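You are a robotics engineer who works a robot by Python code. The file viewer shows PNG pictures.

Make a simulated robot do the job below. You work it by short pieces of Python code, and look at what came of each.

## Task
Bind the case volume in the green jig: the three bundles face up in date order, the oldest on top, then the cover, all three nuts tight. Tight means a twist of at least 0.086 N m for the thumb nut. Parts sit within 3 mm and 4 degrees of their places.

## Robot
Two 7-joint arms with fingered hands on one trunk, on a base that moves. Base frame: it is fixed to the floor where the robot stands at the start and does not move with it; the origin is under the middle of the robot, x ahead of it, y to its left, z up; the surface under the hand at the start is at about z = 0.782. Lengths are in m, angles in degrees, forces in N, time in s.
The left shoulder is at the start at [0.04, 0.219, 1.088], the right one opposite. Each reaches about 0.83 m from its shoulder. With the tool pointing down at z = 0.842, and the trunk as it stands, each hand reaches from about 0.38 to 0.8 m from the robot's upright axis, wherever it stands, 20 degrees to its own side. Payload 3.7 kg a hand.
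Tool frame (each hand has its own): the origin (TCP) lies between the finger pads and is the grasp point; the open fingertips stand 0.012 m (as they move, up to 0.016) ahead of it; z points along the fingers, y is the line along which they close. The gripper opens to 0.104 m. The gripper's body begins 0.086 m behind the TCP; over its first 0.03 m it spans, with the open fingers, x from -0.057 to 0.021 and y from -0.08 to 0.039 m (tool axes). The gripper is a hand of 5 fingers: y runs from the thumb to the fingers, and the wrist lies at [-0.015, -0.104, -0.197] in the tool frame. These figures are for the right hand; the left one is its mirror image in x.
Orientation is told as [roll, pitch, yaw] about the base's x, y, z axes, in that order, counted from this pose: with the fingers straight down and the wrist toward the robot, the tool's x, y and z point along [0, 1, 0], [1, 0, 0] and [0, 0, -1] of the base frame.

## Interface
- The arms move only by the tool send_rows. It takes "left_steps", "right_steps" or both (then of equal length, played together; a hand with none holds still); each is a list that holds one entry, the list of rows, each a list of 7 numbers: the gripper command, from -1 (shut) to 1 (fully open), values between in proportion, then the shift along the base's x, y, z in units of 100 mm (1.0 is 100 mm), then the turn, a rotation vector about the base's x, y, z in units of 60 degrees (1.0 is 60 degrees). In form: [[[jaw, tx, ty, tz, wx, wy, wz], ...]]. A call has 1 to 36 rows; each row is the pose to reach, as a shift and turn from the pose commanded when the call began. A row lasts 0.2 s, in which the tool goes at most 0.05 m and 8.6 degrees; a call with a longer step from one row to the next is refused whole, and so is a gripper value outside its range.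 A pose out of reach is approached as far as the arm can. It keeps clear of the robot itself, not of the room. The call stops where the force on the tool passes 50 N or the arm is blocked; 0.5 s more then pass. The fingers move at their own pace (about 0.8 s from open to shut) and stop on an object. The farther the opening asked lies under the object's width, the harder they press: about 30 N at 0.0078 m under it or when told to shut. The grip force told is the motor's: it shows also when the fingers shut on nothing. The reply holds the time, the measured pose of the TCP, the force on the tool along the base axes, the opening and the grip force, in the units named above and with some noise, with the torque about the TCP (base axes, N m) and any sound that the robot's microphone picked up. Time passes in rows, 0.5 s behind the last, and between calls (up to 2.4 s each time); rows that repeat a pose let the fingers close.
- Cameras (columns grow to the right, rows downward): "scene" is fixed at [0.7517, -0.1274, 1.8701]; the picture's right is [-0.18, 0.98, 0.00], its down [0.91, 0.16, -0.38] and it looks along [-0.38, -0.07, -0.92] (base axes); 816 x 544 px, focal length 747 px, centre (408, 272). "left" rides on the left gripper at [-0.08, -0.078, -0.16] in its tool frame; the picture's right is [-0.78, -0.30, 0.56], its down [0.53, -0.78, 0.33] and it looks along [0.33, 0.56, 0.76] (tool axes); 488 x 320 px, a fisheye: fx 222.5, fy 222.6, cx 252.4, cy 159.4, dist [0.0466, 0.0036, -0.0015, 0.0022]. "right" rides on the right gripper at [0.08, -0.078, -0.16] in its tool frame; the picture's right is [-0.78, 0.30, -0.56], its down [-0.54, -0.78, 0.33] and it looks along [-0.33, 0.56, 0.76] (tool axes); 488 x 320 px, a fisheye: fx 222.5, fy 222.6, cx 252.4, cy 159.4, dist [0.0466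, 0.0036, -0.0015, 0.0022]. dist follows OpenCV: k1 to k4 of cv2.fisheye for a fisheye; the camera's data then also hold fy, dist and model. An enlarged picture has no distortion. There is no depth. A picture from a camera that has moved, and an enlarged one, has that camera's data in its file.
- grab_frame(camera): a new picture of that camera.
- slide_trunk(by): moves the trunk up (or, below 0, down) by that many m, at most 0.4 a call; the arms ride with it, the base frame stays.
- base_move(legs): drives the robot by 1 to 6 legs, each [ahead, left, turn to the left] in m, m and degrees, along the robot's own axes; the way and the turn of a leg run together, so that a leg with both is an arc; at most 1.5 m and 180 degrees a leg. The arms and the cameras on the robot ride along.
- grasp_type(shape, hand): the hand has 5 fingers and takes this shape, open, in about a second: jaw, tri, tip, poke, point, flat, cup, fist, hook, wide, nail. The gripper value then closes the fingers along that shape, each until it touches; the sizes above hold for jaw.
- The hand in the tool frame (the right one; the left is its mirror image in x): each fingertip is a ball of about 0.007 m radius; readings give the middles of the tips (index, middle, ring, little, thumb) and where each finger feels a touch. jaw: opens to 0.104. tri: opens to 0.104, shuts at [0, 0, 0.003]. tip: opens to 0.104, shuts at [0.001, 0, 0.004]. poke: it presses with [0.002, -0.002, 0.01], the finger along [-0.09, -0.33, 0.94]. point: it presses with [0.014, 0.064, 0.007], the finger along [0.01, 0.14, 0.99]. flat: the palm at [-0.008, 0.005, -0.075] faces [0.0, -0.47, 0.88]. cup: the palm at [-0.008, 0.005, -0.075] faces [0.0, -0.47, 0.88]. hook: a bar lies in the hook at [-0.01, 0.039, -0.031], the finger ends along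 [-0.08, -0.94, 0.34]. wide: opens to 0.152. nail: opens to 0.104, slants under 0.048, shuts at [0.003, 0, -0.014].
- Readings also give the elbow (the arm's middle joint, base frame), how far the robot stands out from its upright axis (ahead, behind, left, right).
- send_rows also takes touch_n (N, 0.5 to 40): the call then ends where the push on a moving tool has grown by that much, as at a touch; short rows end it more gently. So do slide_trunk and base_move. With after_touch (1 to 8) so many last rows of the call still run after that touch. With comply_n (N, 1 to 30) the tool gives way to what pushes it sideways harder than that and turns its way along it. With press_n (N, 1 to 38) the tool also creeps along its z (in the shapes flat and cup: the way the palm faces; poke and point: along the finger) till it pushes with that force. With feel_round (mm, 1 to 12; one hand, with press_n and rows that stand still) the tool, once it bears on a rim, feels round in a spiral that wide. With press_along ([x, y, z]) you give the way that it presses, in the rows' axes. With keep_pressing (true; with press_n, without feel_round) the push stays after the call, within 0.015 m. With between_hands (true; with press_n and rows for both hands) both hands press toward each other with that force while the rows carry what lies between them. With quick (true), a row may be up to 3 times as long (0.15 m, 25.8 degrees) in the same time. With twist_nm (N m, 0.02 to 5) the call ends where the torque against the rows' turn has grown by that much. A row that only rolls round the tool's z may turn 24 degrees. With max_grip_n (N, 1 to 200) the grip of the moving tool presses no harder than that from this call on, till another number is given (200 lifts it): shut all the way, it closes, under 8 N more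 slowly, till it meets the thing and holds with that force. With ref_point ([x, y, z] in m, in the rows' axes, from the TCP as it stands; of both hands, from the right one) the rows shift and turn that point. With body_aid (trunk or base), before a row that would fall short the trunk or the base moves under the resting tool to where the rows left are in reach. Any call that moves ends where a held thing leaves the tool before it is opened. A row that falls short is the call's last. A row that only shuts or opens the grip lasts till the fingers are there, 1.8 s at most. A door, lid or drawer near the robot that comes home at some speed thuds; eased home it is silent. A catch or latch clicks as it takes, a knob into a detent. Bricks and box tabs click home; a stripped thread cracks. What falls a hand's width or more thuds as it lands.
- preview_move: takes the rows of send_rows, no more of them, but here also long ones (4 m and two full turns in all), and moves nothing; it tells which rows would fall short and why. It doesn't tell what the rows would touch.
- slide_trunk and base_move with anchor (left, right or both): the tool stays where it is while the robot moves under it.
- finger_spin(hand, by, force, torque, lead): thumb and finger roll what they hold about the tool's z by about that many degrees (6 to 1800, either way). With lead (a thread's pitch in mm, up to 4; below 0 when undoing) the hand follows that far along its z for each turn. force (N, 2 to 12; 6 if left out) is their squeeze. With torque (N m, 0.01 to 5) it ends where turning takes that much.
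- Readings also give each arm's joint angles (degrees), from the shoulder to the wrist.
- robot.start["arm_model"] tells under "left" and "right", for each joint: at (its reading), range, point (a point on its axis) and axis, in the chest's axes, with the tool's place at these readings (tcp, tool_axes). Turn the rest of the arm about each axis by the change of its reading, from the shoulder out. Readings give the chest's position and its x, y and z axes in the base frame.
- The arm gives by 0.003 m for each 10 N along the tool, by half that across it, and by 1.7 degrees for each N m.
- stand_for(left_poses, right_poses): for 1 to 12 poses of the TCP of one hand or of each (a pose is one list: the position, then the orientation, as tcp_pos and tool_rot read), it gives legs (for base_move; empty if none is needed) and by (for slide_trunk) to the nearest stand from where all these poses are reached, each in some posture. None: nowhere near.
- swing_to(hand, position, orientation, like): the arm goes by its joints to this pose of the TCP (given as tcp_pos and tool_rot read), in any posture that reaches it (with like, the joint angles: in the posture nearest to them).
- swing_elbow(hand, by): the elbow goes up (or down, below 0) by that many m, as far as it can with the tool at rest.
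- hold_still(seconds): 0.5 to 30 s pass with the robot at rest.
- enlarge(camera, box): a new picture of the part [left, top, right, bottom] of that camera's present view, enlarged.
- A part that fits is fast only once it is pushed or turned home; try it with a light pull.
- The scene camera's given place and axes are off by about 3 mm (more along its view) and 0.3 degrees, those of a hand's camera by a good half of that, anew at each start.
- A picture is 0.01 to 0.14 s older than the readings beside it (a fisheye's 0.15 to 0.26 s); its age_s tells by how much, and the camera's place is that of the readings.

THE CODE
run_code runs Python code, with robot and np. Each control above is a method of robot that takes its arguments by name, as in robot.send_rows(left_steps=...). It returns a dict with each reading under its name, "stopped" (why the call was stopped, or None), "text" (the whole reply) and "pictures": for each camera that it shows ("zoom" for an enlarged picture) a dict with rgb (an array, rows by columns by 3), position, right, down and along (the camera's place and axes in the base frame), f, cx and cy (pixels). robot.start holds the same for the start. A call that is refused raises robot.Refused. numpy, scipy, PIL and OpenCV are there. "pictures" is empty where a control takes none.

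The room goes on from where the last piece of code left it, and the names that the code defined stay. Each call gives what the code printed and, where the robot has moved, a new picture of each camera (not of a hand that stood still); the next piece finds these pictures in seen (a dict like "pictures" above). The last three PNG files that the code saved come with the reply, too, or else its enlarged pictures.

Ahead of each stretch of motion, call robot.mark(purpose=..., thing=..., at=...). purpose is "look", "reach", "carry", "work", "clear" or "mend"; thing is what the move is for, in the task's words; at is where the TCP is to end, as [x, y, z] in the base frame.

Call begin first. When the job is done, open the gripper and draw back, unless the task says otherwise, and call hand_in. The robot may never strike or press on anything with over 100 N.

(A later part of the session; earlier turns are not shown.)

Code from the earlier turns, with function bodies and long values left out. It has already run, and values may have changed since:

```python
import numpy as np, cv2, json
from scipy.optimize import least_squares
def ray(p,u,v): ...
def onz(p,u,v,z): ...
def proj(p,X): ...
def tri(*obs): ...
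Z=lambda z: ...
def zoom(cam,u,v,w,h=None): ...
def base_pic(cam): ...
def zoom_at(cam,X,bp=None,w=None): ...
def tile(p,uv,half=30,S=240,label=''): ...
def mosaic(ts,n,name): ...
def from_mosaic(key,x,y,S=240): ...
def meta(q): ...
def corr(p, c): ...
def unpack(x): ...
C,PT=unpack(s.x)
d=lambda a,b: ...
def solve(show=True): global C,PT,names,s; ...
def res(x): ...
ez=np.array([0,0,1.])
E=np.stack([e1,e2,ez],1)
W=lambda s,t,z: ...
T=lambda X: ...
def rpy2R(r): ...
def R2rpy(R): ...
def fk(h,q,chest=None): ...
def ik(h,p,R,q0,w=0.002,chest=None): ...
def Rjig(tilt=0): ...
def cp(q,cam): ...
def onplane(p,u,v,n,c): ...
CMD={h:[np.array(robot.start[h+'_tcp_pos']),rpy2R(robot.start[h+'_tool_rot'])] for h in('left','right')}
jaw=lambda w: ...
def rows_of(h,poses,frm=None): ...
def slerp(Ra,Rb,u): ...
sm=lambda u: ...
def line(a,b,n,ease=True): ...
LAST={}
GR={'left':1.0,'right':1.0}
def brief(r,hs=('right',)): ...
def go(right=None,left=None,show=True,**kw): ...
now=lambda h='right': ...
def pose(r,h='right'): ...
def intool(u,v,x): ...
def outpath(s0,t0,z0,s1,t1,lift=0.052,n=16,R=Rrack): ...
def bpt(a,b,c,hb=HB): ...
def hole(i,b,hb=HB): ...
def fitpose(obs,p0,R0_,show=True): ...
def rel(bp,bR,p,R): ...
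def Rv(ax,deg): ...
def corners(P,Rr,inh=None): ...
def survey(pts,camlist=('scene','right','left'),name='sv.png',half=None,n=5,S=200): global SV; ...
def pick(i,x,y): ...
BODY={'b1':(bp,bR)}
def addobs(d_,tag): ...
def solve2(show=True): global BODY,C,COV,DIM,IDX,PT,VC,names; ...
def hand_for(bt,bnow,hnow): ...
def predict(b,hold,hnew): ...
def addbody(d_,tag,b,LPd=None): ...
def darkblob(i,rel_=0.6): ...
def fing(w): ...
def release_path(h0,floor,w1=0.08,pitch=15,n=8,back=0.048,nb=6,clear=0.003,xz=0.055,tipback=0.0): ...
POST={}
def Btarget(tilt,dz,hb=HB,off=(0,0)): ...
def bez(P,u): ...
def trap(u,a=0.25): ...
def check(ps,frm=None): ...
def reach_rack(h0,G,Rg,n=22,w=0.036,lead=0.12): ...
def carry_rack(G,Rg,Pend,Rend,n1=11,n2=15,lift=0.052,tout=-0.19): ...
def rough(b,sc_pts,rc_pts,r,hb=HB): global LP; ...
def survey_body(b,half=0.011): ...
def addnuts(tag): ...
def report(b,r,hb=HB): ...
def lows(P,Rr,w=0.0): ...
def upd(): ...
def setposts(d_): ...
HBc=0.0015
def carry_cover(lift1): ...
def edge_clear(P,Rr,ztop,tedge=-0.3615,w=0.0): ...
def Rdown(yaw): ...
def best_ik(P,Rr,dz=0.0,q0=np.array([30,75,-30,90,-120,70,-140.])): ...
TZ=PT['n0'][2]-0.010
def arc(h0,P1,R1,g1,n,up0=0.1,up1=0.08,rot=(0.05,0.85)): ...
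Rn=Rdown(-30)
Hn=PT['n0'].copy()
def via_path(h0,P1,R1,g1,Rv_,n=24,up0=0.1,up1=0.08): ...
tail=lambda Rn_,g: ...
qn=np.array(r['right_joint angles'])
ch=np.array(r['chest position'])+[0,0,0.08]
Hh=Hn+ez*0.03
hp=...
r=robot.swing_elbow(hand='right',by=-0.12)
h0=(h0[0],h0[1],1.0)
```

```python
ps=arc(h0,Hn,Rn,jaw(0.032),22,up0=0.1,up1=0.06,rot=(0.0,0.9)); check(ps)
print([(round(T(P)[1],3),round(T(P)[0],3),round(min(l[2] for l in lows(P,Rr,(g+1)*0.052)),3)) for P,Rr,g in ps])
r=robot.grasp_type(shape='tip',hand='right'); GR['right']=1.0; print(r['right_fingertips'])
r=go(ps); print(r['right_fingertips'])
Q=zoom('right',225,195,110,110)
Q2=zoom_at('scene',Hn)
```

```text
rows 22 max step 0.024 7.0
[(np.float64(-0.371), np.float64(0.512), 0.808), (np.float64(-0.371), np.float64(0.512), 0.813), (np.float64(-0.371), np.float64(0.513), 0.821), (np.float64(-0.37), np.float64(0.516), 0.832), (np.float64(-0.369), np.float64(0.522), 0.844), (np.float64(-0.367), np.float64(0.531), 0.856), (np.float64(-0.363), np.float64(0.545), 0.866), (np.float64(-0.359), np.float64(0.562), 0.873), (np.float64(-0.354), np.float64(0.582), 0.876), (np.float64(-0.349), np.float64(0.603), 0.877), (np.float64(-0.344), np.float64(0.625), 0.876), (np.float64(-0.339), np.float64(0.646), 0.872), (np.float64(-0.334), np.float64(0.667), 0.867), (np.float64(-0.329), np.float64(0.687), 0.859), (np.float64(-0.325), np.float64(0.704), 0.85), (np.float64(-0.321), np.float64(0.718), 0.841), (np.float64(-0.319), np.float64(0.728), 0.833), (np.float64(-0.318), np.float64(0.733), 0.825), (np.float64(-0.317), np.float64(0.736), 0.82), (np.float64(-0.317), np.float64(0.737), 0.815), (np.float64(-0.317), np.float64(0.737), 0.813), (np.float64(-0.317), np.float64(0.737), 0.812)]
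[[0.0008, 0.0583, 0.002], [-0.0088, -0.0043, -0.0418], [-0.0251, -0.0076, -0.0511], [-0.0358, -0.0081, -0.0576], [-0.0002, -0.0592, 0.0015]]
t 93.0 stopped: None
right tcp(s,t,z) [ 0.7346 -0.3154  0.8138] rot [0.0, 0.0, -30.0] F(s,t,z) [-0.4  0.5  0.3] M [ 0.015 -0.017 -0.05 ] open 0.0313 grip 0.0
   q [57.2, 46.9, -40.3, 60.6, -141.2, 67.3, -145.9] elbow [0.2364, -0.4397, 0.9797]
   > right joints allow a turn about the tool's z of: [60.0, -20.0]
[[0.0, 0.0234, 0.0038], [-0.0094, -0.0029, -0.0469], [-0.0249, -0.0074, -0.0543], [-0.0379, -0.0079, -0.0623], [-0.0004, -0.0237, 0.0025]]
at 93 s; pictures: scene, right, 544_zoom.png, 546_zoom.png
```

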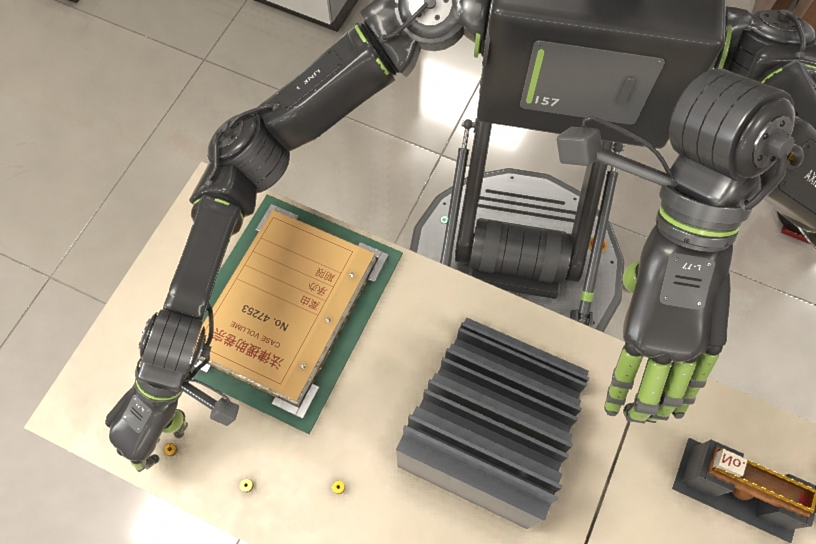

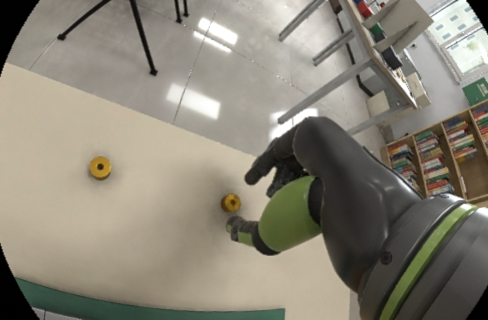

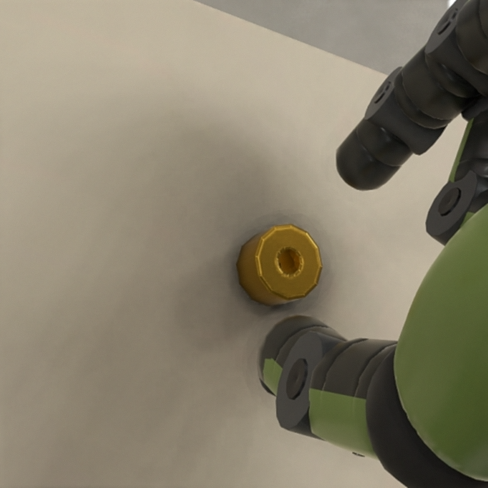

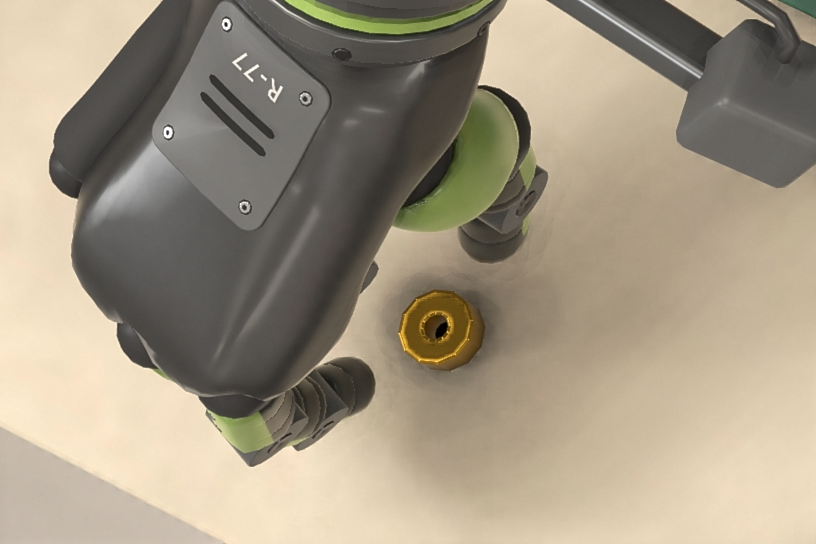

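```python
p,R=pose(r); qs=cp(Q2,'scene'); qr=cp(Q,'right')
ft=np.array(r['right_fingertips'])
nut,_=tri((qs,436,326),(qr,289,262)); print('nut tri',T(nut),_, 'known',T(PT['n0']))
print('nut scene',T(onz(qs,436,326,PT['n0'][2])),'nut right',T(onz(qr,289,262,PT['n0'][2])))
for nm,a_,b_,i in(('index',(350,383),(362,163),0),('thumb',(490,233),(297,352),4)):
    X,e=tri((qs,*a_),(qr,*b_)); Xr=p+R@ft[i]
    print(nm,'tri',T(X),e,'reading',T(Xr),'scene at z',T(onz(qs,*a_,Xr[2])),'right at z',T(onz(qr,*b_,Xr[2])))
print('cmd',T(CMD['right'][0]))
print((qr['position']-p)@R,(np.array(Q['position'])-p)@R)
```

```text
nut tri [ 0.7371 -0.3174  0.7862] [0.8, 0.8] known [ 0.737  -0.3166  0.7905]
nut scene [ 0.7368 -0.3166  0.7905] nut right [ 0.7361 -0.3143  0.7905]
index tri [ 0.7571 -0.3209  0.8086] [0.4, 0.4] reading [ 0.7572 -0.3215  0.81  ] scene at z [ 0.7569 -0.3208  0.81  ] right at z [ 0.7566 -0.3196  0.81  ]
thumb tri [ 0.7134 -0.3109  0.8059] [0.3, 0.3] reading [ 0.7117 -0.3096  0.8113] scene at z [ 0.7134 -0.3093  0.8113] right at z [ 0.7125 -0.3077  0.8113]
cmd [ 0.737  -0.3166  0.8145]
[ 0.0793 -0.0775 -0.1601] [ 0.0802 -0.0773 -0.1607]
at 93 s; pictures: none, as the robot has not moved
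```

```python
a=now(); Pn=a[0]+W(0.0018,-0.0010,0)
zs=[0.029,0.024,0.0195,0.016,0.014,0.013,0.012,0.011,0.010,0.009]
ps=[(np.array([*(a[0]+(Pn-a[0])*min(1,(i+1)/2))[:2],TZ+z]),Rn,jaw(0.032 if i<2 else 0.028)) for i,z in enumerate(zs)]
r=go(ps,touch_n=2.0); print(r['right_fingertips'], r['right_tcp_pos'][2]-TZ)
Q=zoom('right',240,195,90,90)
Q2=zoom_at('scene',PT['n0'])
```

```text
t 95.7 stopped: stopped in row 10 (right hand): the force on the tool changed by as much as was asked; the commanded pose now lies on the row's line, as far along as the tool got
right tcp(s,t,z) [ 0.7372 -0.316   0.7931] rot [0.1, 0.0, -30.0] F(s,t,z) [ 0.1 -0.3 -0.3] M [-0.048 -0.013 -0.02 ] open 0.028 grip 0.1
   q [55.9, 46.1, -41.0, 58.3, -141.3, 64.0, -145.9] elbow [0.2348, -0.4407, 0.9737]
   > right joints allow a turn about the tool's z of: [60.0, -20.0]
   > stopped in row 10 (right hand): the force on the tool changed by as much as was asked; the commanded pose now lies on the row's line, as far along as the tool got
[[-0.0002, 0.0199, 0.0033], [-0.0087, -0.0038, -0.0476], [-0.0249, -0.0074, -0.0543], [-0.0353, -0.0081, -0.0613], [0.0, -0.0221, 0.0031]] 0.012591082903908868
at 96 s; pictures: scene, right, 549_zoom.png, 551_zoom.png
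```

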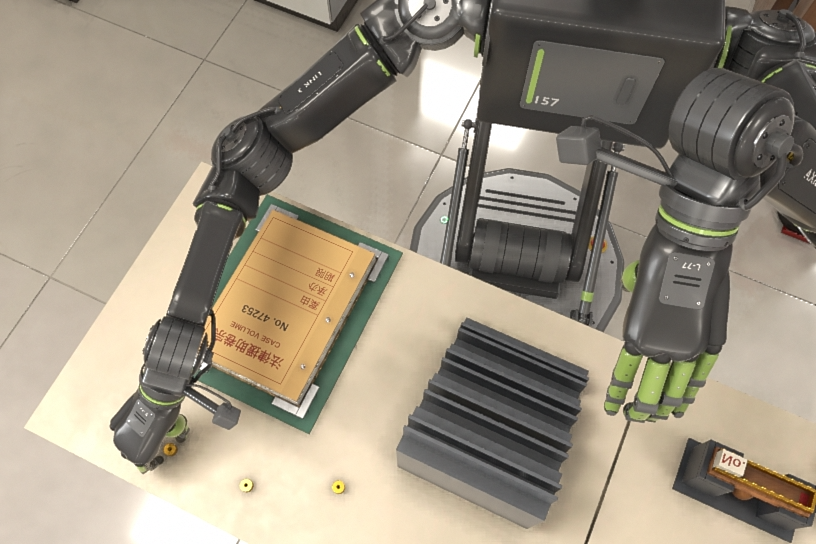

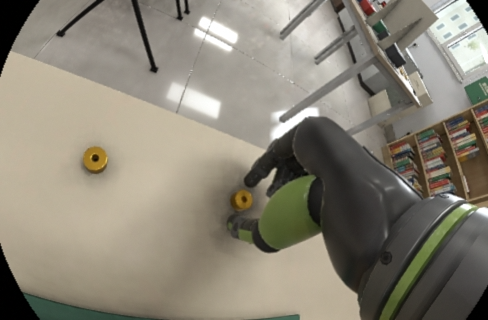

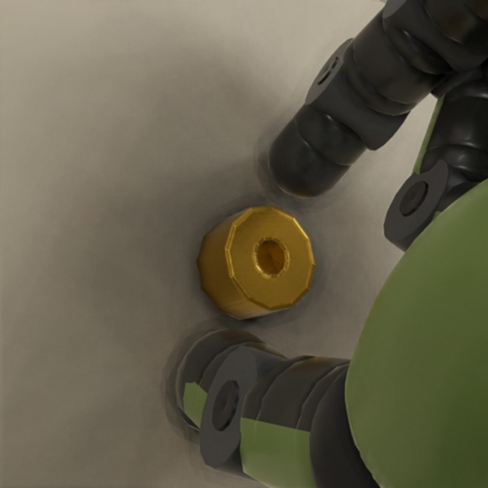

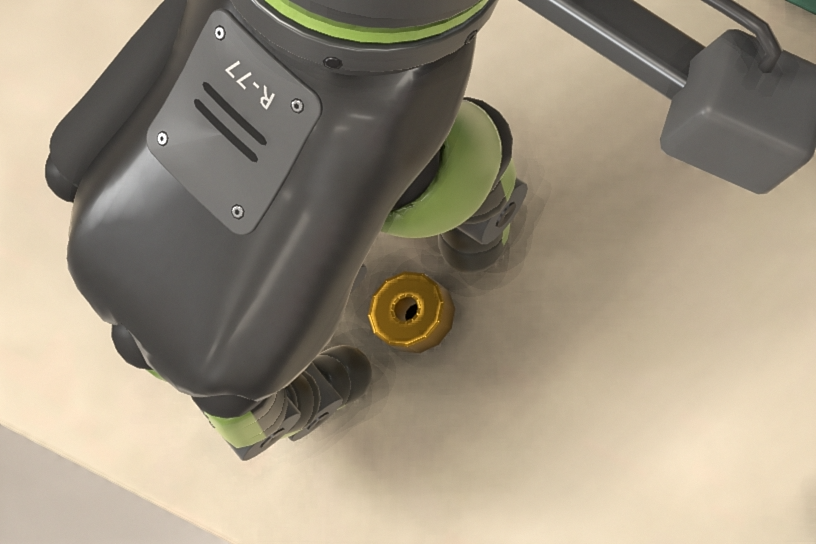

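```python
a=now()
r=go([(a[0],a[1],-1.0)]*2,max_grip_n=9); print(r['right_fingertips'])
Q=zoom('right',240,195,90,90); Q2=zoom_at('scene',PT['n0'])
```

```text
t 97.4 stopped: None
right tcp(s,t,z) [ 0.7371 -0.3161  0.7932] rot [0.0, 0.0, -30.0] F(s,t,z) [-0.   0.4 -0.4] M [-0.005  0.019  0.   ] open 0.0137 grip 8.6
   q [55.8, 46.2, -41.0, 58.3, -141.4, 64.0, -145.9] elbow [0.2348, -0.4407, 0.9737]
   > left_mean force: [0.16, 0.14, -0.04]
   > right_mean force: [0.03, -0.07, 0.09]
   > right_touch: [[0.0004, 0.0084, 0.003], -, -, -, [0.0001, -0.0076, 0.0027]]
   > right joints allow a turn about the tool's z of: [60.0, -20.0]
[[0.0011, 0.0131, 0.0031], [-0.0078, -0.0029, -0.0543], [-0.0251, -0.0075, -0.0619], [-0.0356, -0.0077, -0.0671], [-0.0003, -0.0133, 0.0028]]
at 97 s; pictures: scene, right, 554_zoom.png, 556_zoom.png
```

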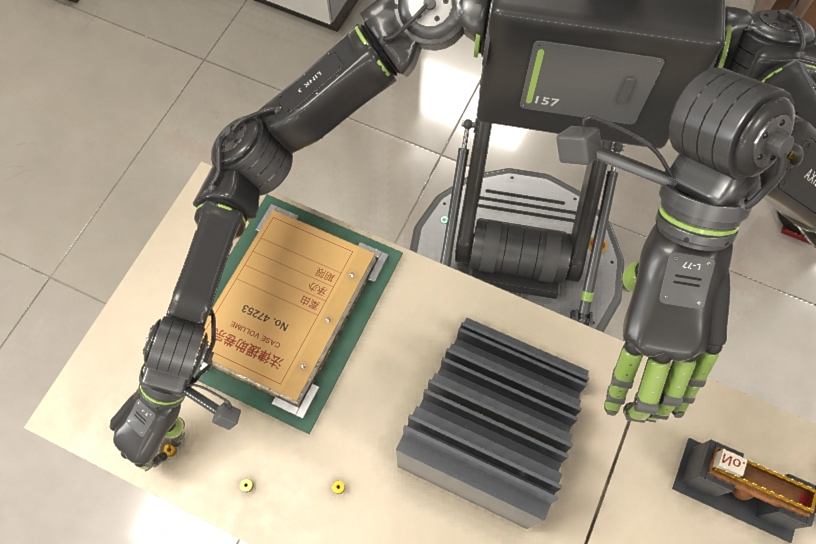

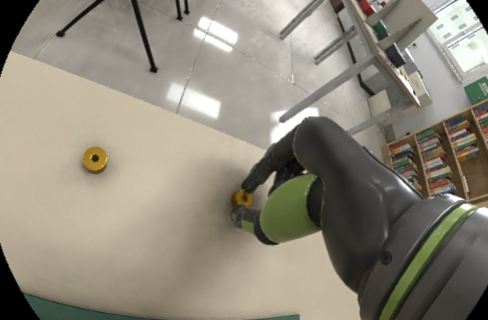

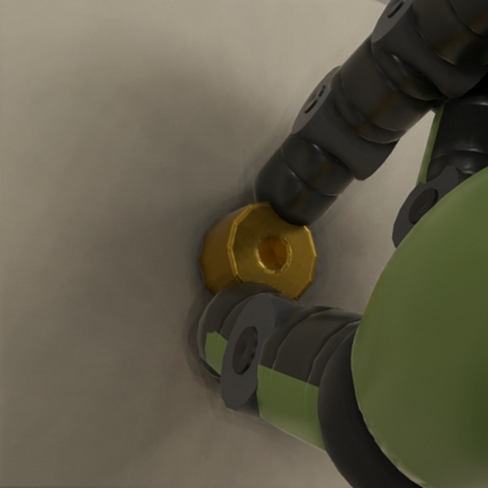

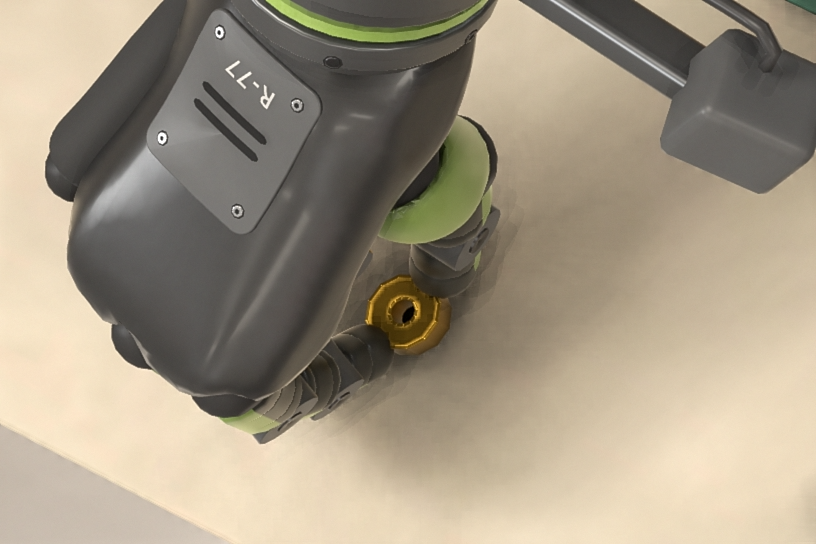

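```python
def carry_nut(a,nut_xy,post,yaw,n=15,gap=0.008,up=0.045):
    P1=a[0]+np.array([*(post-nut_xy)[:2],0]); P1[2]=a[0][2]+(post[2]-TZ)+gap
    ps=[(a[0]+ez*0.004,a[1],-1.0),(a[0]+ez*0.012,a[1],-1.0)]
    s0=a[0]+ez*0.012
    for i in range(1,n+1):
        u=i/n; v=trap(u*0.9+0.1,0.3)-trap(0.1,0.3)*(1-u)
        ps.append((bez([s0,s0+ez*(P1[2]-s0[2]+up*0.6),P1+ez*up,P1],v),slerp(a[1],Rdown(yaw),sm(u/0.85)),-1.0))
    return ps
nut_now=onz(cp(Q2,'scene'),403,312,PT['n0'][2]); print(T(nut_now))
ps=carry_nut(now(),nut_now,POST['p2'],-5); check(ps); print([T(q[0]).round(3).tolist() for q in ps])
robot.mark(purpose='carry',thing='thumb nut',at=[float(a) for a in ps[-1][0]-ez*0.009])
r=go(ps+[ps[-1]]*2); print(r['right_fingertips'])
Q=zoom('right',240,200,80,80)
Ql=zoom_at('left',POST['p2']+ez*0.008,w=40)
Q2=zoom_at('scene',POST['p2'])
```

```text
[ 0.738  -0.3168  0.7905]
rows 17 max step 0.0291 2.93
[[0.737, -0.316, 0.797], [0.737, -0.316, 0.805], [0.736, -0.315, 0.813], [0.733, -0.313, 0.823], [0.723, -0.307, 0.834], [0.708, -0.296, 0.846], [0.688, -0.283, 0.855], [0.665, -0.268, 0.862], [0.641, -0.252, 0.867], [0.617, -0.237, 0.869], [0.595, -0.222, 0.868], [0.577, -0.21, 0.865], [0.564, -0.201, 0.86], [0.557, -0.197, 0.854], [0.554, -0.195, 0.849], [0.553, -0.194, 0.845], [0.553, -0.194, 0.844]]
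t 101.9 stopped: None
right tcp(s,t,z) [ 0.5544 -0.1947  0.842 ] rot [-0.4, 0.3, -5.2] F(s,t,z) [ 0.3  0.3 -0.5] M [ 0.022 -0.005  0.   ] open 0.0138 grip 9.7
   q [40.4, 65.2, -38.9, 115.2, -131.6, 75.3, -134.5] elbow [0.1439, -0.5, 0.9882]
   > left_mean force: [0.13, 0.0, -0.15]
   > right_mean force: [0.23, 0.03, -0.21]
   > right_touch: [[0.0, 0.009, 0.004], -, -, -, [-0.0001, -0.0081, 0.0034]]
   > right joints allow a turn about the tool's z of: [320.0, -20.0]
[[0.0012, 0.0127, 0.004], [-0.008, -0.002, -0.0592], [-0.0247, -0.0038, -0.0663], [-0.0376, -0.0061, -0.0701], [-0.0003, -0.0133, 0.0028]]
at 102 s; pictures: scene, right, 559_zoom.png, 561_zoom.png, 563_zoom.png
```

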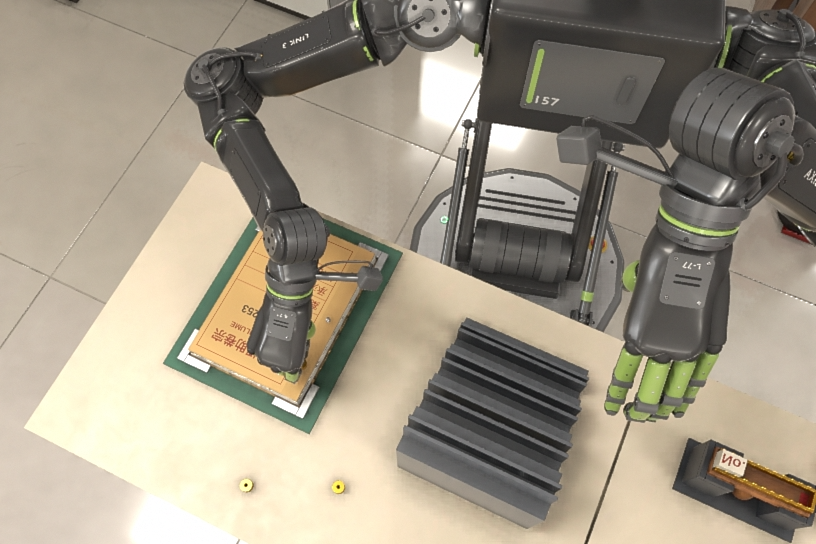

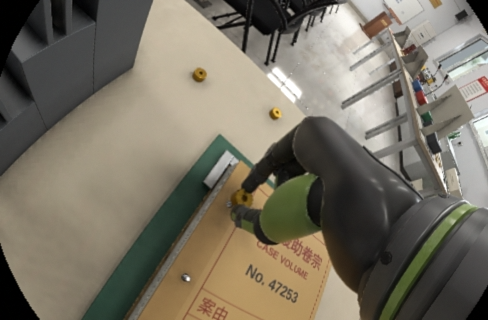

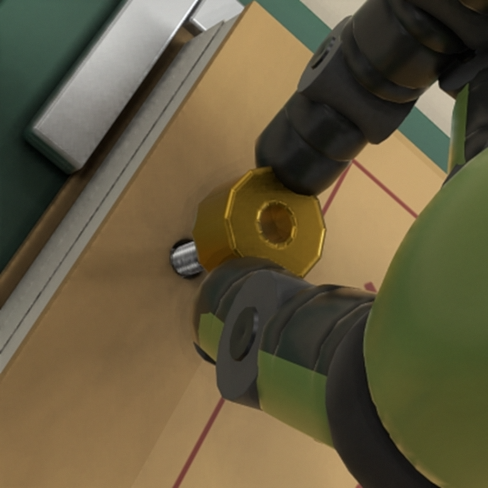

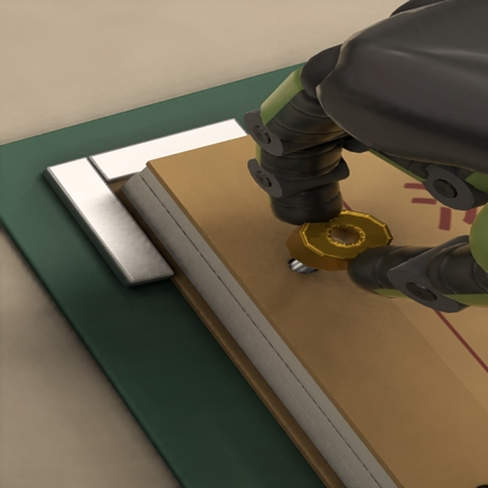

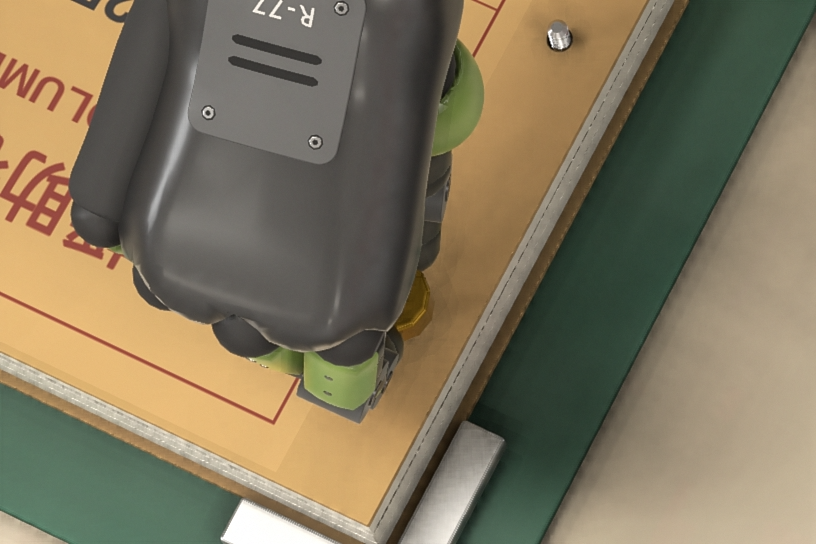

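```python
ZC=PT['bbFL'][2]+0.027
bp,bR=BODY['s4']
REF={'TS':bp+bR@bpt(1,-1,1,HBc),'BS':bp+bR@bpt(-1,-1,1,HBc)}
NUT=POST['p2']+ez*0.017
survey([('nut',NUT),('TS',REF['TS']),('p1',POST['p1']),('p0',POST['p0']),('n1',PT['n1']),('n2',PT['n2'])],n=6,S=220,half=0.013)
```

```text
at 102 s; pictures: sv.png
```

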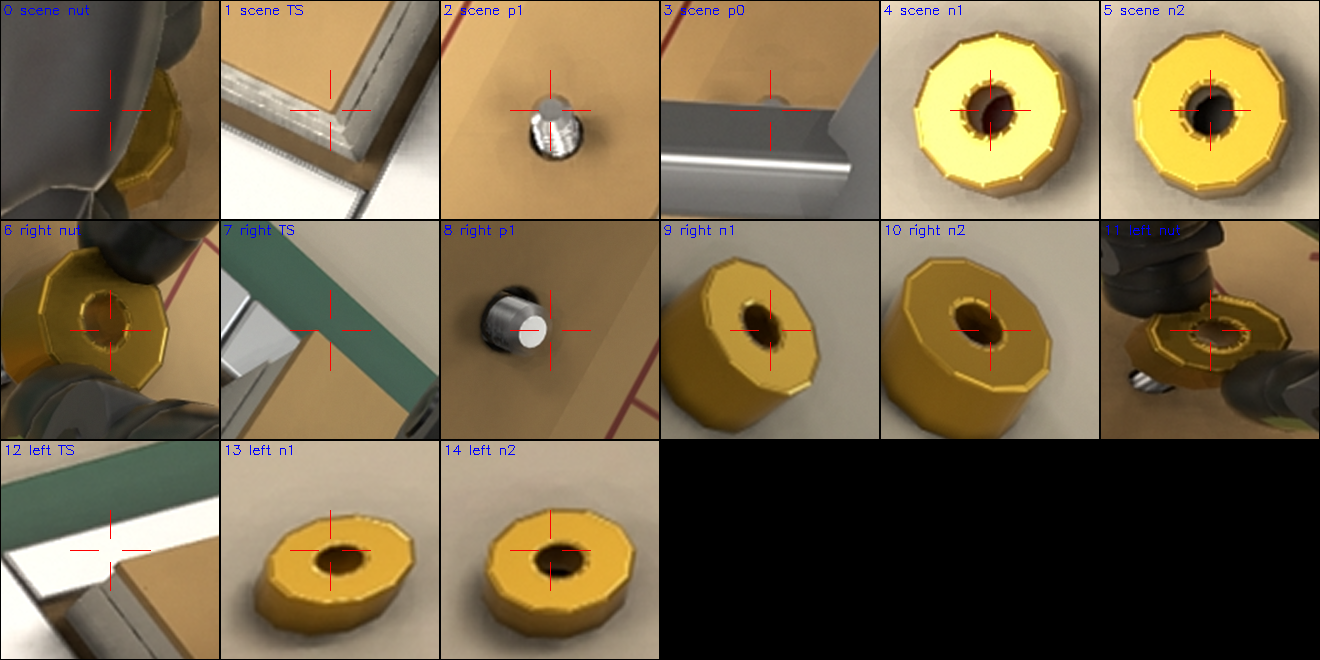

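```python
def known(k): return REF[k] if k in REF else (POST[k] if k[0]=='p' else PT[k])
def local(d_,x0,ws={}):
    ob=[pick(i,*xy) for i,xy in d_.items()]
    vs=np.array([.0015]*3+[np.radians(.2)]*3)
    def f(x,show=False):
        out=list(x[3:]); V={'right':x[3:9]*vs,'left':x[9:15]*vs,'scene':np.zeros(6)}
        for cam,k,q,u,v in ob:
            o,dd=ray(corr(q,C[cam]+V[cam]),u,v); X=x[:3] if k=='nut' else known(k); w=X-o; e=w-dd*(w@dd)
            if show: print('  ',cam,k,round(np.linalg.norm(e)*1000,2),end=';')
            out+=list(e/ws.get((cam,k),0.00025))
        return np.array(out)
    s=least_squares(f,np.concatenate([x0,np.zeros(12)]),x_scale='jac'); f(s.x,True); print()
    cov=np.linalg.inv(s.jac.T@s.jac)[:3,:3]; print('sd mm',np.sqrt(np.diag(E.T@cov@E))*1000)
    return s.x[:3]
cam,k,q,u,v=pick(1,332,113); REF['TS']=onz(cp(q,'scene'),u,v,ZC)
X=local({0:(106,111),6:(104,320),7:(319,331),8:(532,332),9:(761,326),10:(978,326),11:(1220,333),12:(116,565),13:(340,560),14:(559,560)},NUT,{('scene','nut'):0.0005})
print('nut top minus post top mm',T(X-POST['p2'])*1000)
p,R=pose(r); print('nut top in tool',(X-p)@R)
```

```text
scene nut 0.34;   right nut 0.32;   right TS 0.56;   right p1 0.14;   right n1 0.21;   right n2 0.04;   left nut 0.29;   left TS 0.7;   left n1 0.23;   left n2 0.29;
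sd mm [0.3077 0.3755 0.8022]
nut top minus post top mm [ 0.9878  0.4048 19.0914]
nut top in tool [-0.0001  0.0007 -0.0006]
at 102 s; pictures: none, as the robot has not moved
```

```python
a=now(); off=(POST['p2']-X); off[2]=0; zh=r['right_tcp_pos'][2]
ps=[(a[0]+off*min(1,(i+1)/2)-ez*d_/1000,a[1],-1.0) for i,d_ in enumerate([2,4.5,6.5,8,9,10,11,12,13,14])]
r=go(ps,touch_n=2.5); print('went down mm',(zh-r['right_tcp_pos'][2])*1000,r['right_fingertips'])
survey([('nut',POST['p2']+ez*0.009),('TS',REF['TS']),('p1',POST['p1']),('n1',PT['n1']),('n2',PT['n2'])],n=5,S=240,half=0.016)
```

```text
t 104.1 stopped: None
right tcp(s,t,z) [ 0.5519 -0.1956  0.8291] rot [-0.4, 0.3, -5.2] F(s,t,z) [-0.9 -1.3 -0.9] M [ 0.017 -0.026 -0.02 ] open 0.0136 grip 9.1
   q [38.7, 65.2, -39.6, 115.0, -133.1, 73.6, -133.8] elbow [0.1446, -0.4987, 0.9835]
   > right_touch: [[-0.0002, 0.0086, 0.0038], -, -, -, [0.0001, -0.0085, 0.0028]]
   > right joints allow a turn about the tool's z of: [320.0, -20.0]
went down mm 12.900000000000023 [[0.001, 0.0139, 0.0033], [-0.008, -0.002, -0.0592], [-0.0247, -0.0038, -0.0663], [-0.0376, -0.0061, -0.0701], [-0.0003, -0.0133, 0.0028]]
at 104 s; pictures: scene, right, sv.png
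```

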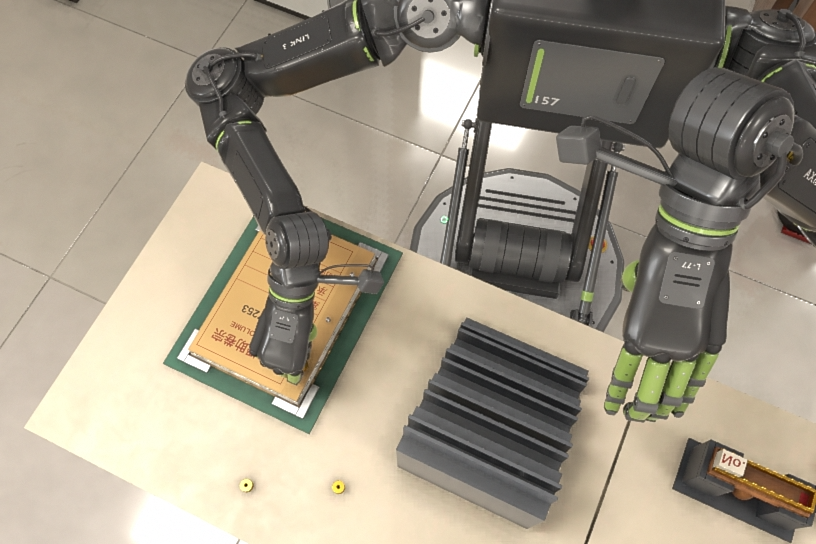

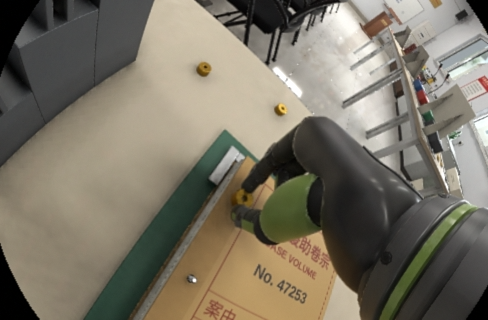

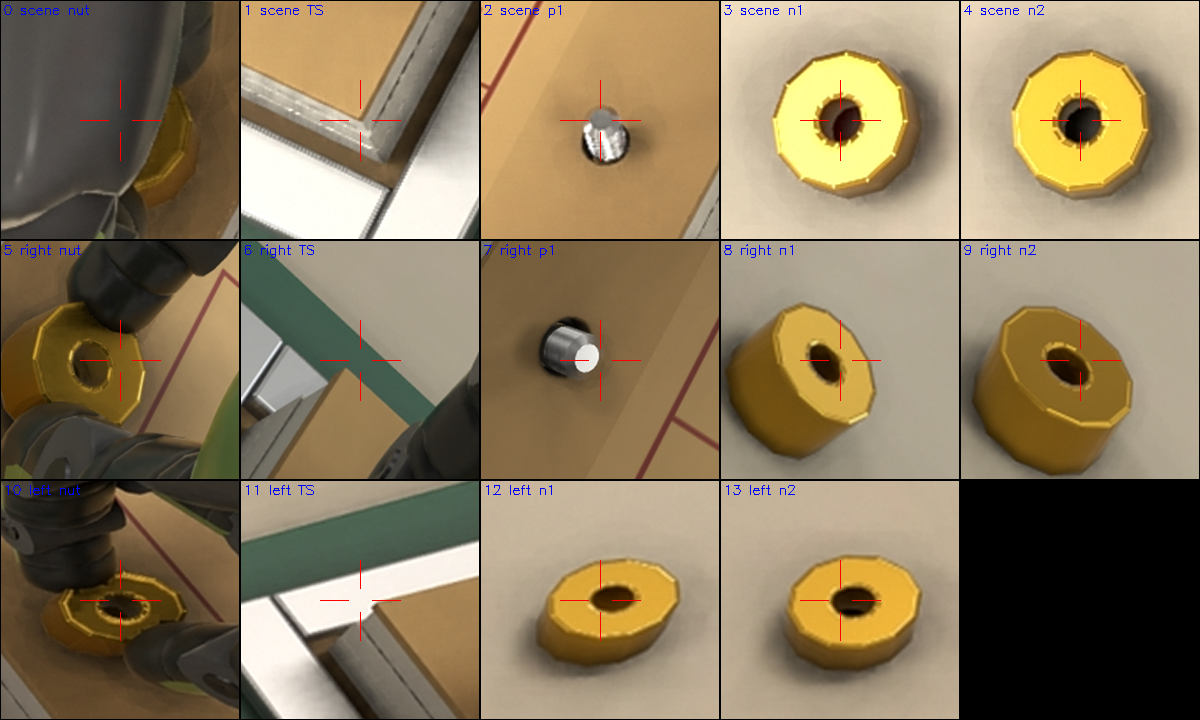

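```python
X=local({0:(125,130),5:(91,365),6:(345,369),7:(587,358),8:(824,363),9:(1068,366),10:(122,607),11:(372,606),12:(613,599),13:(854,601)},NUT,{('scene','nut'):0.0005})
print('nut top minus post top mm',T(X-POST['p2'])*1000,' gap to cover',(X[2]-0.010-ZC)*1000)
p,R=pose(r); print('nut top in tool',(X-p)@R)
Q=zoom('right',238,200,56,56)
Ql=zoom_at('left',POST['p2'],w=26)
```

```text
scene nut 0.14;   right nut 0.09;   right TS 0.49;   right p1 0.17;   right n1 0.26;   right n2 0.13;   left nut 0.12;   left TS 0.6;   left n1 0.39;   left n2 0.29;
sd mm [0.3062 0.3686 0.7912]
nut top minus post top mm [0.39   0.3507 5.8857]  gap to cover 4.352903227395677
nut top in tool [ 0.0004  0.0027 -0.0003]
at 104 s; pictures: 602_zoom.png, 604_zoom.png
```

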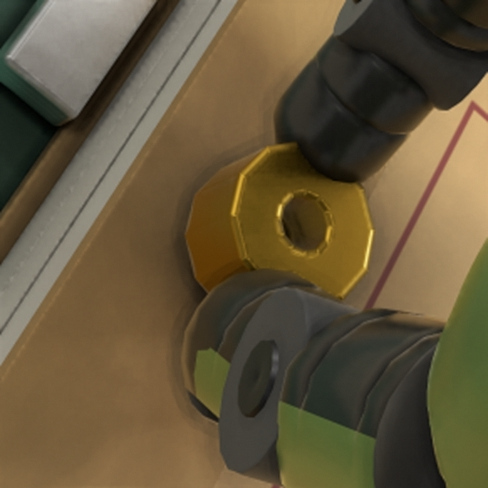

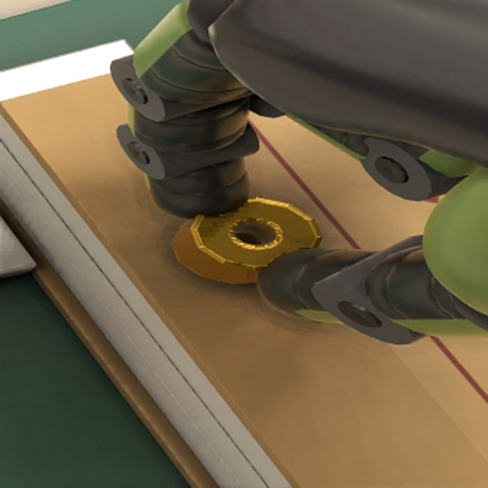

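```python
a=now(); z1_=r['right_tcp_pos'][2]
ps=[(a[0]-ez*d_/1000,a[1],-1.0) for d_ in [0.7,1.4,2.1,2.8,3.5,4.2,4.2,4.2]]
r=go(ps,touch_n=2.5); print('went down mm',(z1_-r['right_tcp_pos'][2])*1000,r['right_fingertips'])
survey([('nut',POST['p2']+ez*0.004),('TS',REF['TS']),('p1',POST['p1']),('n1',PT['n1']),('n2',PT['n2'])],n=5,S=240,half=0.016)
```

```text
t 105.5 stopped: stopped in row 4 (right hand): the force on the tool changed by as much as was asked; the commanded pose now lies on the row's line, as far along as the tool got
right tcp(s,t,z) [ 0.5516 -0.1959  0.8287] rot [-0.4, 0.2, -5.2] F(s,t,z) [0.9 0.4 1.7] M [-0.039 -0.01  -0.03 ] open 0.0137 grip 9.3
   q [38.5, 65.3, -39.6, 115.1, -133.1, 73.3, -133.7] elbow [0.142, -0.5, 0.9876]
   > right_touch: [[0.0006, 0.0082, 0.0043], -, -, -, [0.0004, -0.0086, 0.0034]]
   > right joints allow a turn about the tool's z of: [320.0, -20.0]
   > stopped in row 4 (right hand): the force on the tool changed by as much as was asked; the commanded pose now lies on the row's line, as far along as the tool got
went down mm 0.39999999999995595 [[0.0013, 0.0131, 0.0032], [-0.008, -0.002, -0.0592], [-0.0247, -0.0038, -0.0663], [-0.0376, -0.0061, -0.0701], [-0.0003, -0.0133, 0.0028]]
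at 106 s; pictures: scene, sv.png
```

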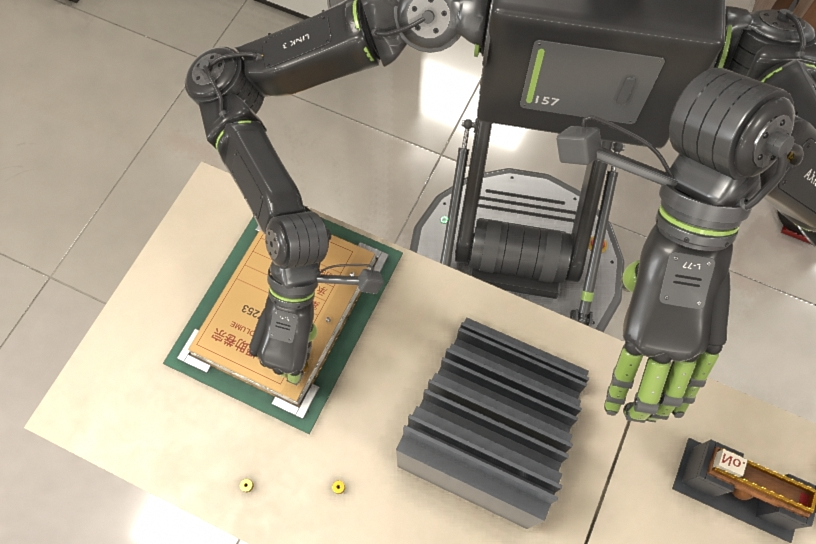

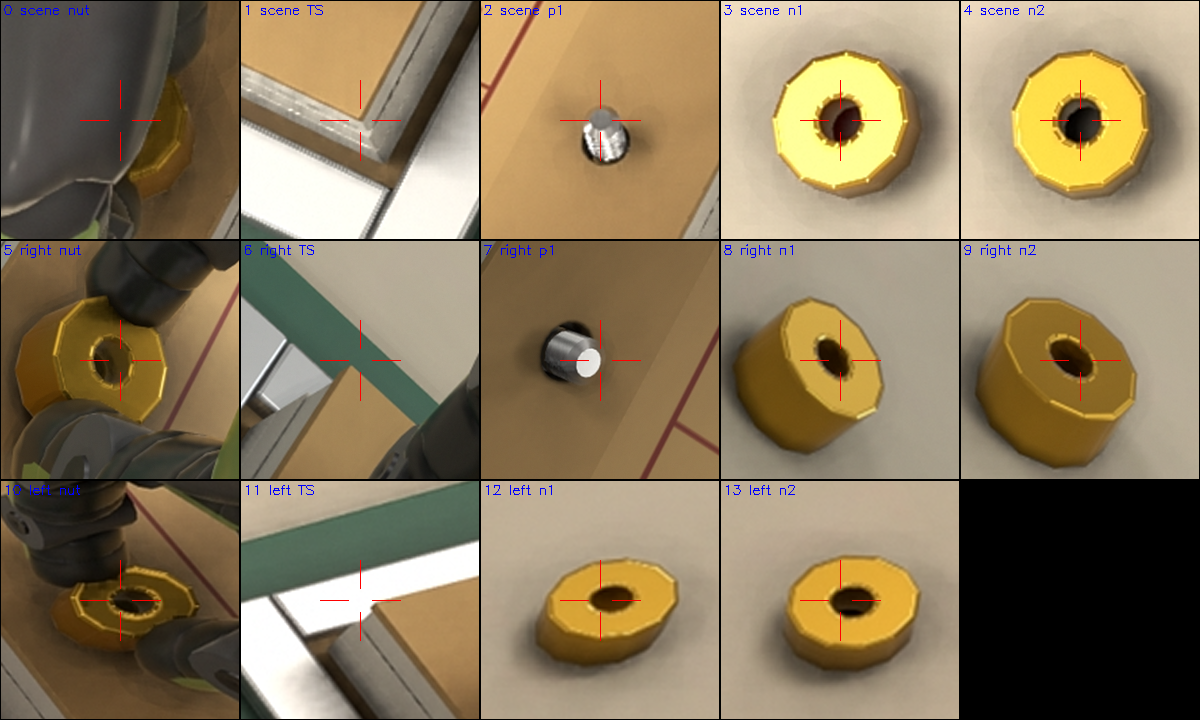

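```python
X=local({0:(121,121),5:(111,360),6:(351,366),7:(588,363),8:(832,359),9:(1072,358),10:(134,602),11:(371,606),12:(612,599),13:(853,601)},NUT,{('scene','nut'):0.0005})
print('nut top minus post top mm',T(X-POST['p2'])*1000,' gap to cover',(X[2]-0.010-ZC)*1000)
p,R=pose(r); print('nut top in tool',(X-p)@R)
```

```text
scene nut 0.19;   right nut 0.19;   right TS 0.44;   right p1 0.07;   right n1 0.19;   right n2 0.14;   left nut 0.23;   left TS 0.63;   left n1 0.38;   left n2 0.3;
sd mm [0.306  0.3671 0.7877]
nut top minus post top mm [0.132  0.2335 4.8793]  gap to cover 3.346493343101109
nut top in tool [0.0005 0.0027 0.0003]
at 106 s; pictures: none, as the robot has not moved
```

```python
robot.mark(purpose='work',thing='thumb nut on the far post',at=[float(a) for a in np.array(r['right_tcp_pos'])-ez*0.003])
def spin(**kw):
    r=robot.finger_spin(hand='right',**kw); LAST['r']=r; brief(r); print(r['right_fingertips'])
    CMD['right']=list(pose(r)); GR['right']=jaw(r['right_opening']); return r
r=spin(by=720,force=8,torque=0.12,lead=0.8)
survey([('nut',POST['p2']+ez*0.004),('TS',REF['TS']),('p1',POST['p1']),('n1',PT['n1']),('n2',PT['n2'])],n=5,S=240,half=0.016)
```

```text
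t 137.6 stopped: None
right tcp(s,t,z) [ 0.5521 -0.1959  0.8267] rot [-0.4, 0.3, -5.2] F(s,t,z) [-0.9 -0.5  0.6] M [-0.024 -0.027 -0.01 ] open 0.0206 grip 0.0
   q [38.4, 65.3, -39.7, 115.0, -133.3, 73.1, -133.7] elbow [0.142, -0.5, 0.9876]
   > fingers rolled: 724.0
   > strokes: 16
[[0.0054, 0.0173, 0.004], [-0.0077, -0.0032, -0.051], [-0.0252, -0.0049, -0.0599], [-0.0365, -0.0066, -0.0649], [-0.0057, -0.0155, 0.0035]]
at 138 s; pictures: scene, right, sv.png
```

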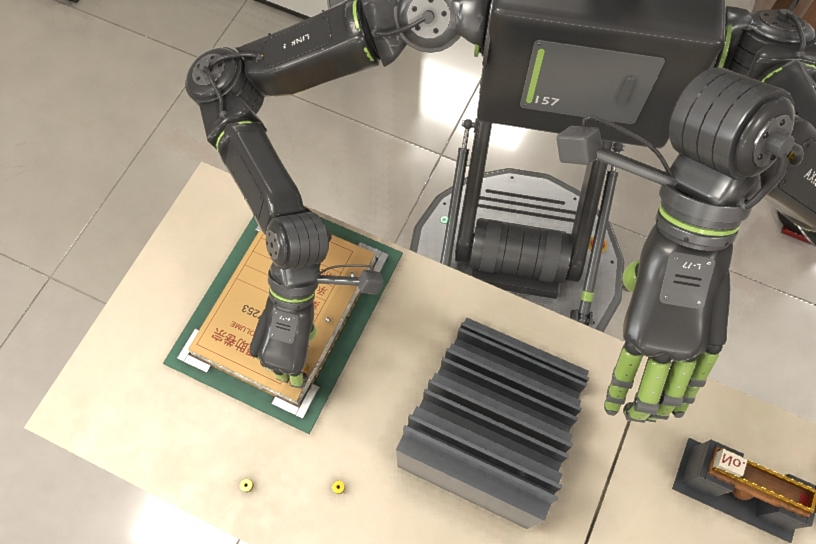

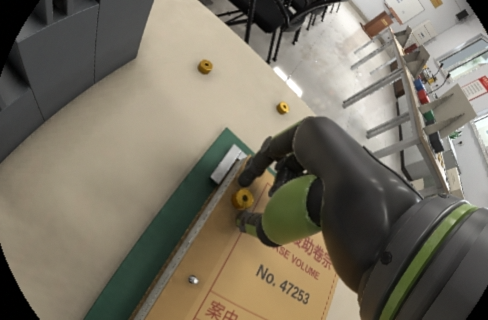

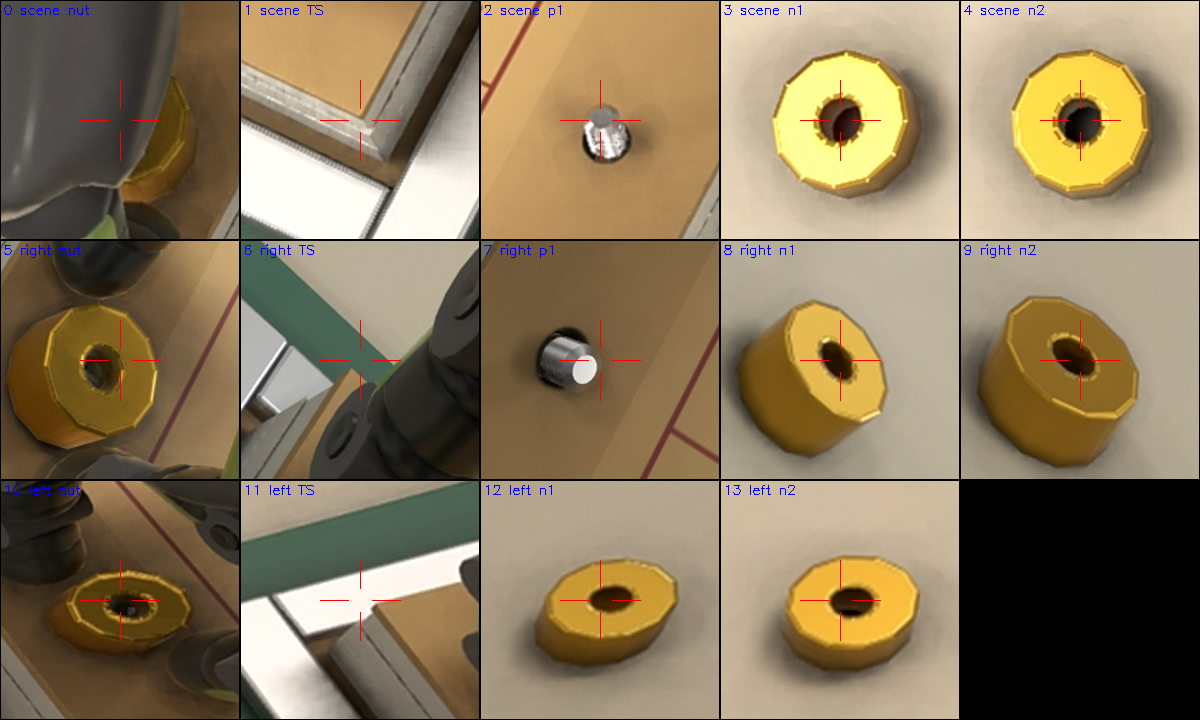

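```python
X=local({0:(123,124),5:(101,367),6:(352,369),7:(584,369),8:(835,361),9:(1073,357),10:(129,605),11:(371,606),12:(611,599),13:(852,601)},NUT,{('scene','nut'):0.0005})
print('nut top minus post top mm',T(X-POST['p2'])*1000,' gap to cover',(X[2]-0.010-ZC)*1000)
p,R=pose(r); print('nut top in tool',(X-p)@R); print(r['text'])
```

```text
scene nut 0.06;   right nut 0.23;   right TS 0.53;   right p1 0.1;   right n1 0.19;   right n2 0.16;   left nut 0.25;   left TS 0.66;   left n1 0.38;   left n2 0.28;
sd mm [0.3058 0.3673 0.7896]
nut top minus post top mm [0.059  0.2494 2.7532]  gap to cover 1.2204185652122668
nut top in tool [0.0006 0.0023 0.0005]
t: 137.6
left_tcp_pos: [0.5155, 0.0294, 1.2285]
left_tool_rot: [0.1, 0.1, -0.1]
left_force: [1.0, -0.2, -0.3]
left_torque: [-0.01, -0.03, 0.01]
left_opening: 0.1037
left_gripper_force: 0.0
left_shape: jaw
left_fingertips: [[-0.0059, 0.0578, 0.0031], [0.0107, 0.0588, 0.0032], [0.0277, 0.0603, 0.0], [0.0423, 0.0562, -0.0194], [0.0002, -0.0593, 0.0021]]
left_joint angles: [112.8, 6.7, -53.2, 67.5, 61.1, -115.1, 49.6]
left_elbow: [0.328, 0.2413, 1.2218]
right_tcp_pos: [0.4837, -0.3304, 0.8267]
right_tool_rot: [-0.4, 0.3, -5.2]
right_force: [-1.0, -0.3, 0.6]
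right_torque: [-0.03, -0.02, -0.01]
right_opening: 0.0206
right_gripper_force: 0.0
right_shape: tip
right_fingertips: [[0.0054, 0.0173, 0.004], [-0.0077, -0.0032, -0.051], [-0.0252, -0.0049, -0.0599], [-0.0365, -0.0066, -0.0649], [-0.0057, -0.0155, 0.0035]]
right_joint angles: [38.4, 65.3, -39.7, 115.0, -133.3, 73.1, -133.7]
right_elbow: [0.142, -0.5, 0.9876]
trunk travel left (down, up): [-0.326, 0.145]
robot x, y, heading: [0.0029, -0.0001, 0.3]
stands out: [0.591, 0.386, 0.316, 0.58]
chest position: [0.0013, -0.0028, 1.0889]
chest axes: [[1.0, 0.0, -0.0017], [0.0, 1.0, 0.0016], [0.0017, -0.0016, 1.0]]
fingers rolled: 724.0
strokes: 16
at 138 s; pictures: none, as the robot has not moved
```

```python
r=spin(by=1080,force=10,torque=0.12,lead=0.8); print(r['text'].split('chest axes')[1])
survey([('nut',POST['p2']+ez*0.002),('TS',REF['TS']),('p1',POST['p1']),('n1',PT['n1']),('n2',PT['n2'])],n=5,S=240,half=0.016)
```

```text
t 182.0 stopped: the twist at the wrist rose to the torque asked for
right tcp(s,t,z) [ 0.5542 -0.199   0.827 ] rot [0.0, -0.3, -44.2] F(s,t,z) [-0.9  1.4  0.4] M [ 0.005 -0.019  0.02 ] open 0.015 grip 0.0
   q [45.3, 54.3, -46.2, 113.9, -149.0, 101.8, -97.4] elbow [0.1878, -0.4677, 0.9578]
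   > left_mean force: [0.13, 0.06, 0.04]
   > right_mean force: [-2.12, -1.25, 1.23]
   > right_touch: [[0.0031, 0.01, 0.0104], -, -, -, [-0.0006, -0.0118, 0.0033]]
   > fingers rolled: 547.0
   > strokes: 13
   > stopped: the twist at the wrist rose to the torque asked for
[[0.001, 0.0111, 0.005], [-0.0091, -0.0025, -0.058], [-0.0245, -0.0054, -0.0643], [-0.0373, -0.0062, -0.0706], [-0.0005, -0.0187, 0.0028]]
: [[1.0, 0.0, -0.0018], [0.0, 1.0, 0.0012], [0.0018, -0.0012, 1.0]]
fingers rolled: 547.0
strokes: 13
stopped: the twist at the wrist rose to the torque asked for
at 182 s; pictures: scene, right, sv.png
```

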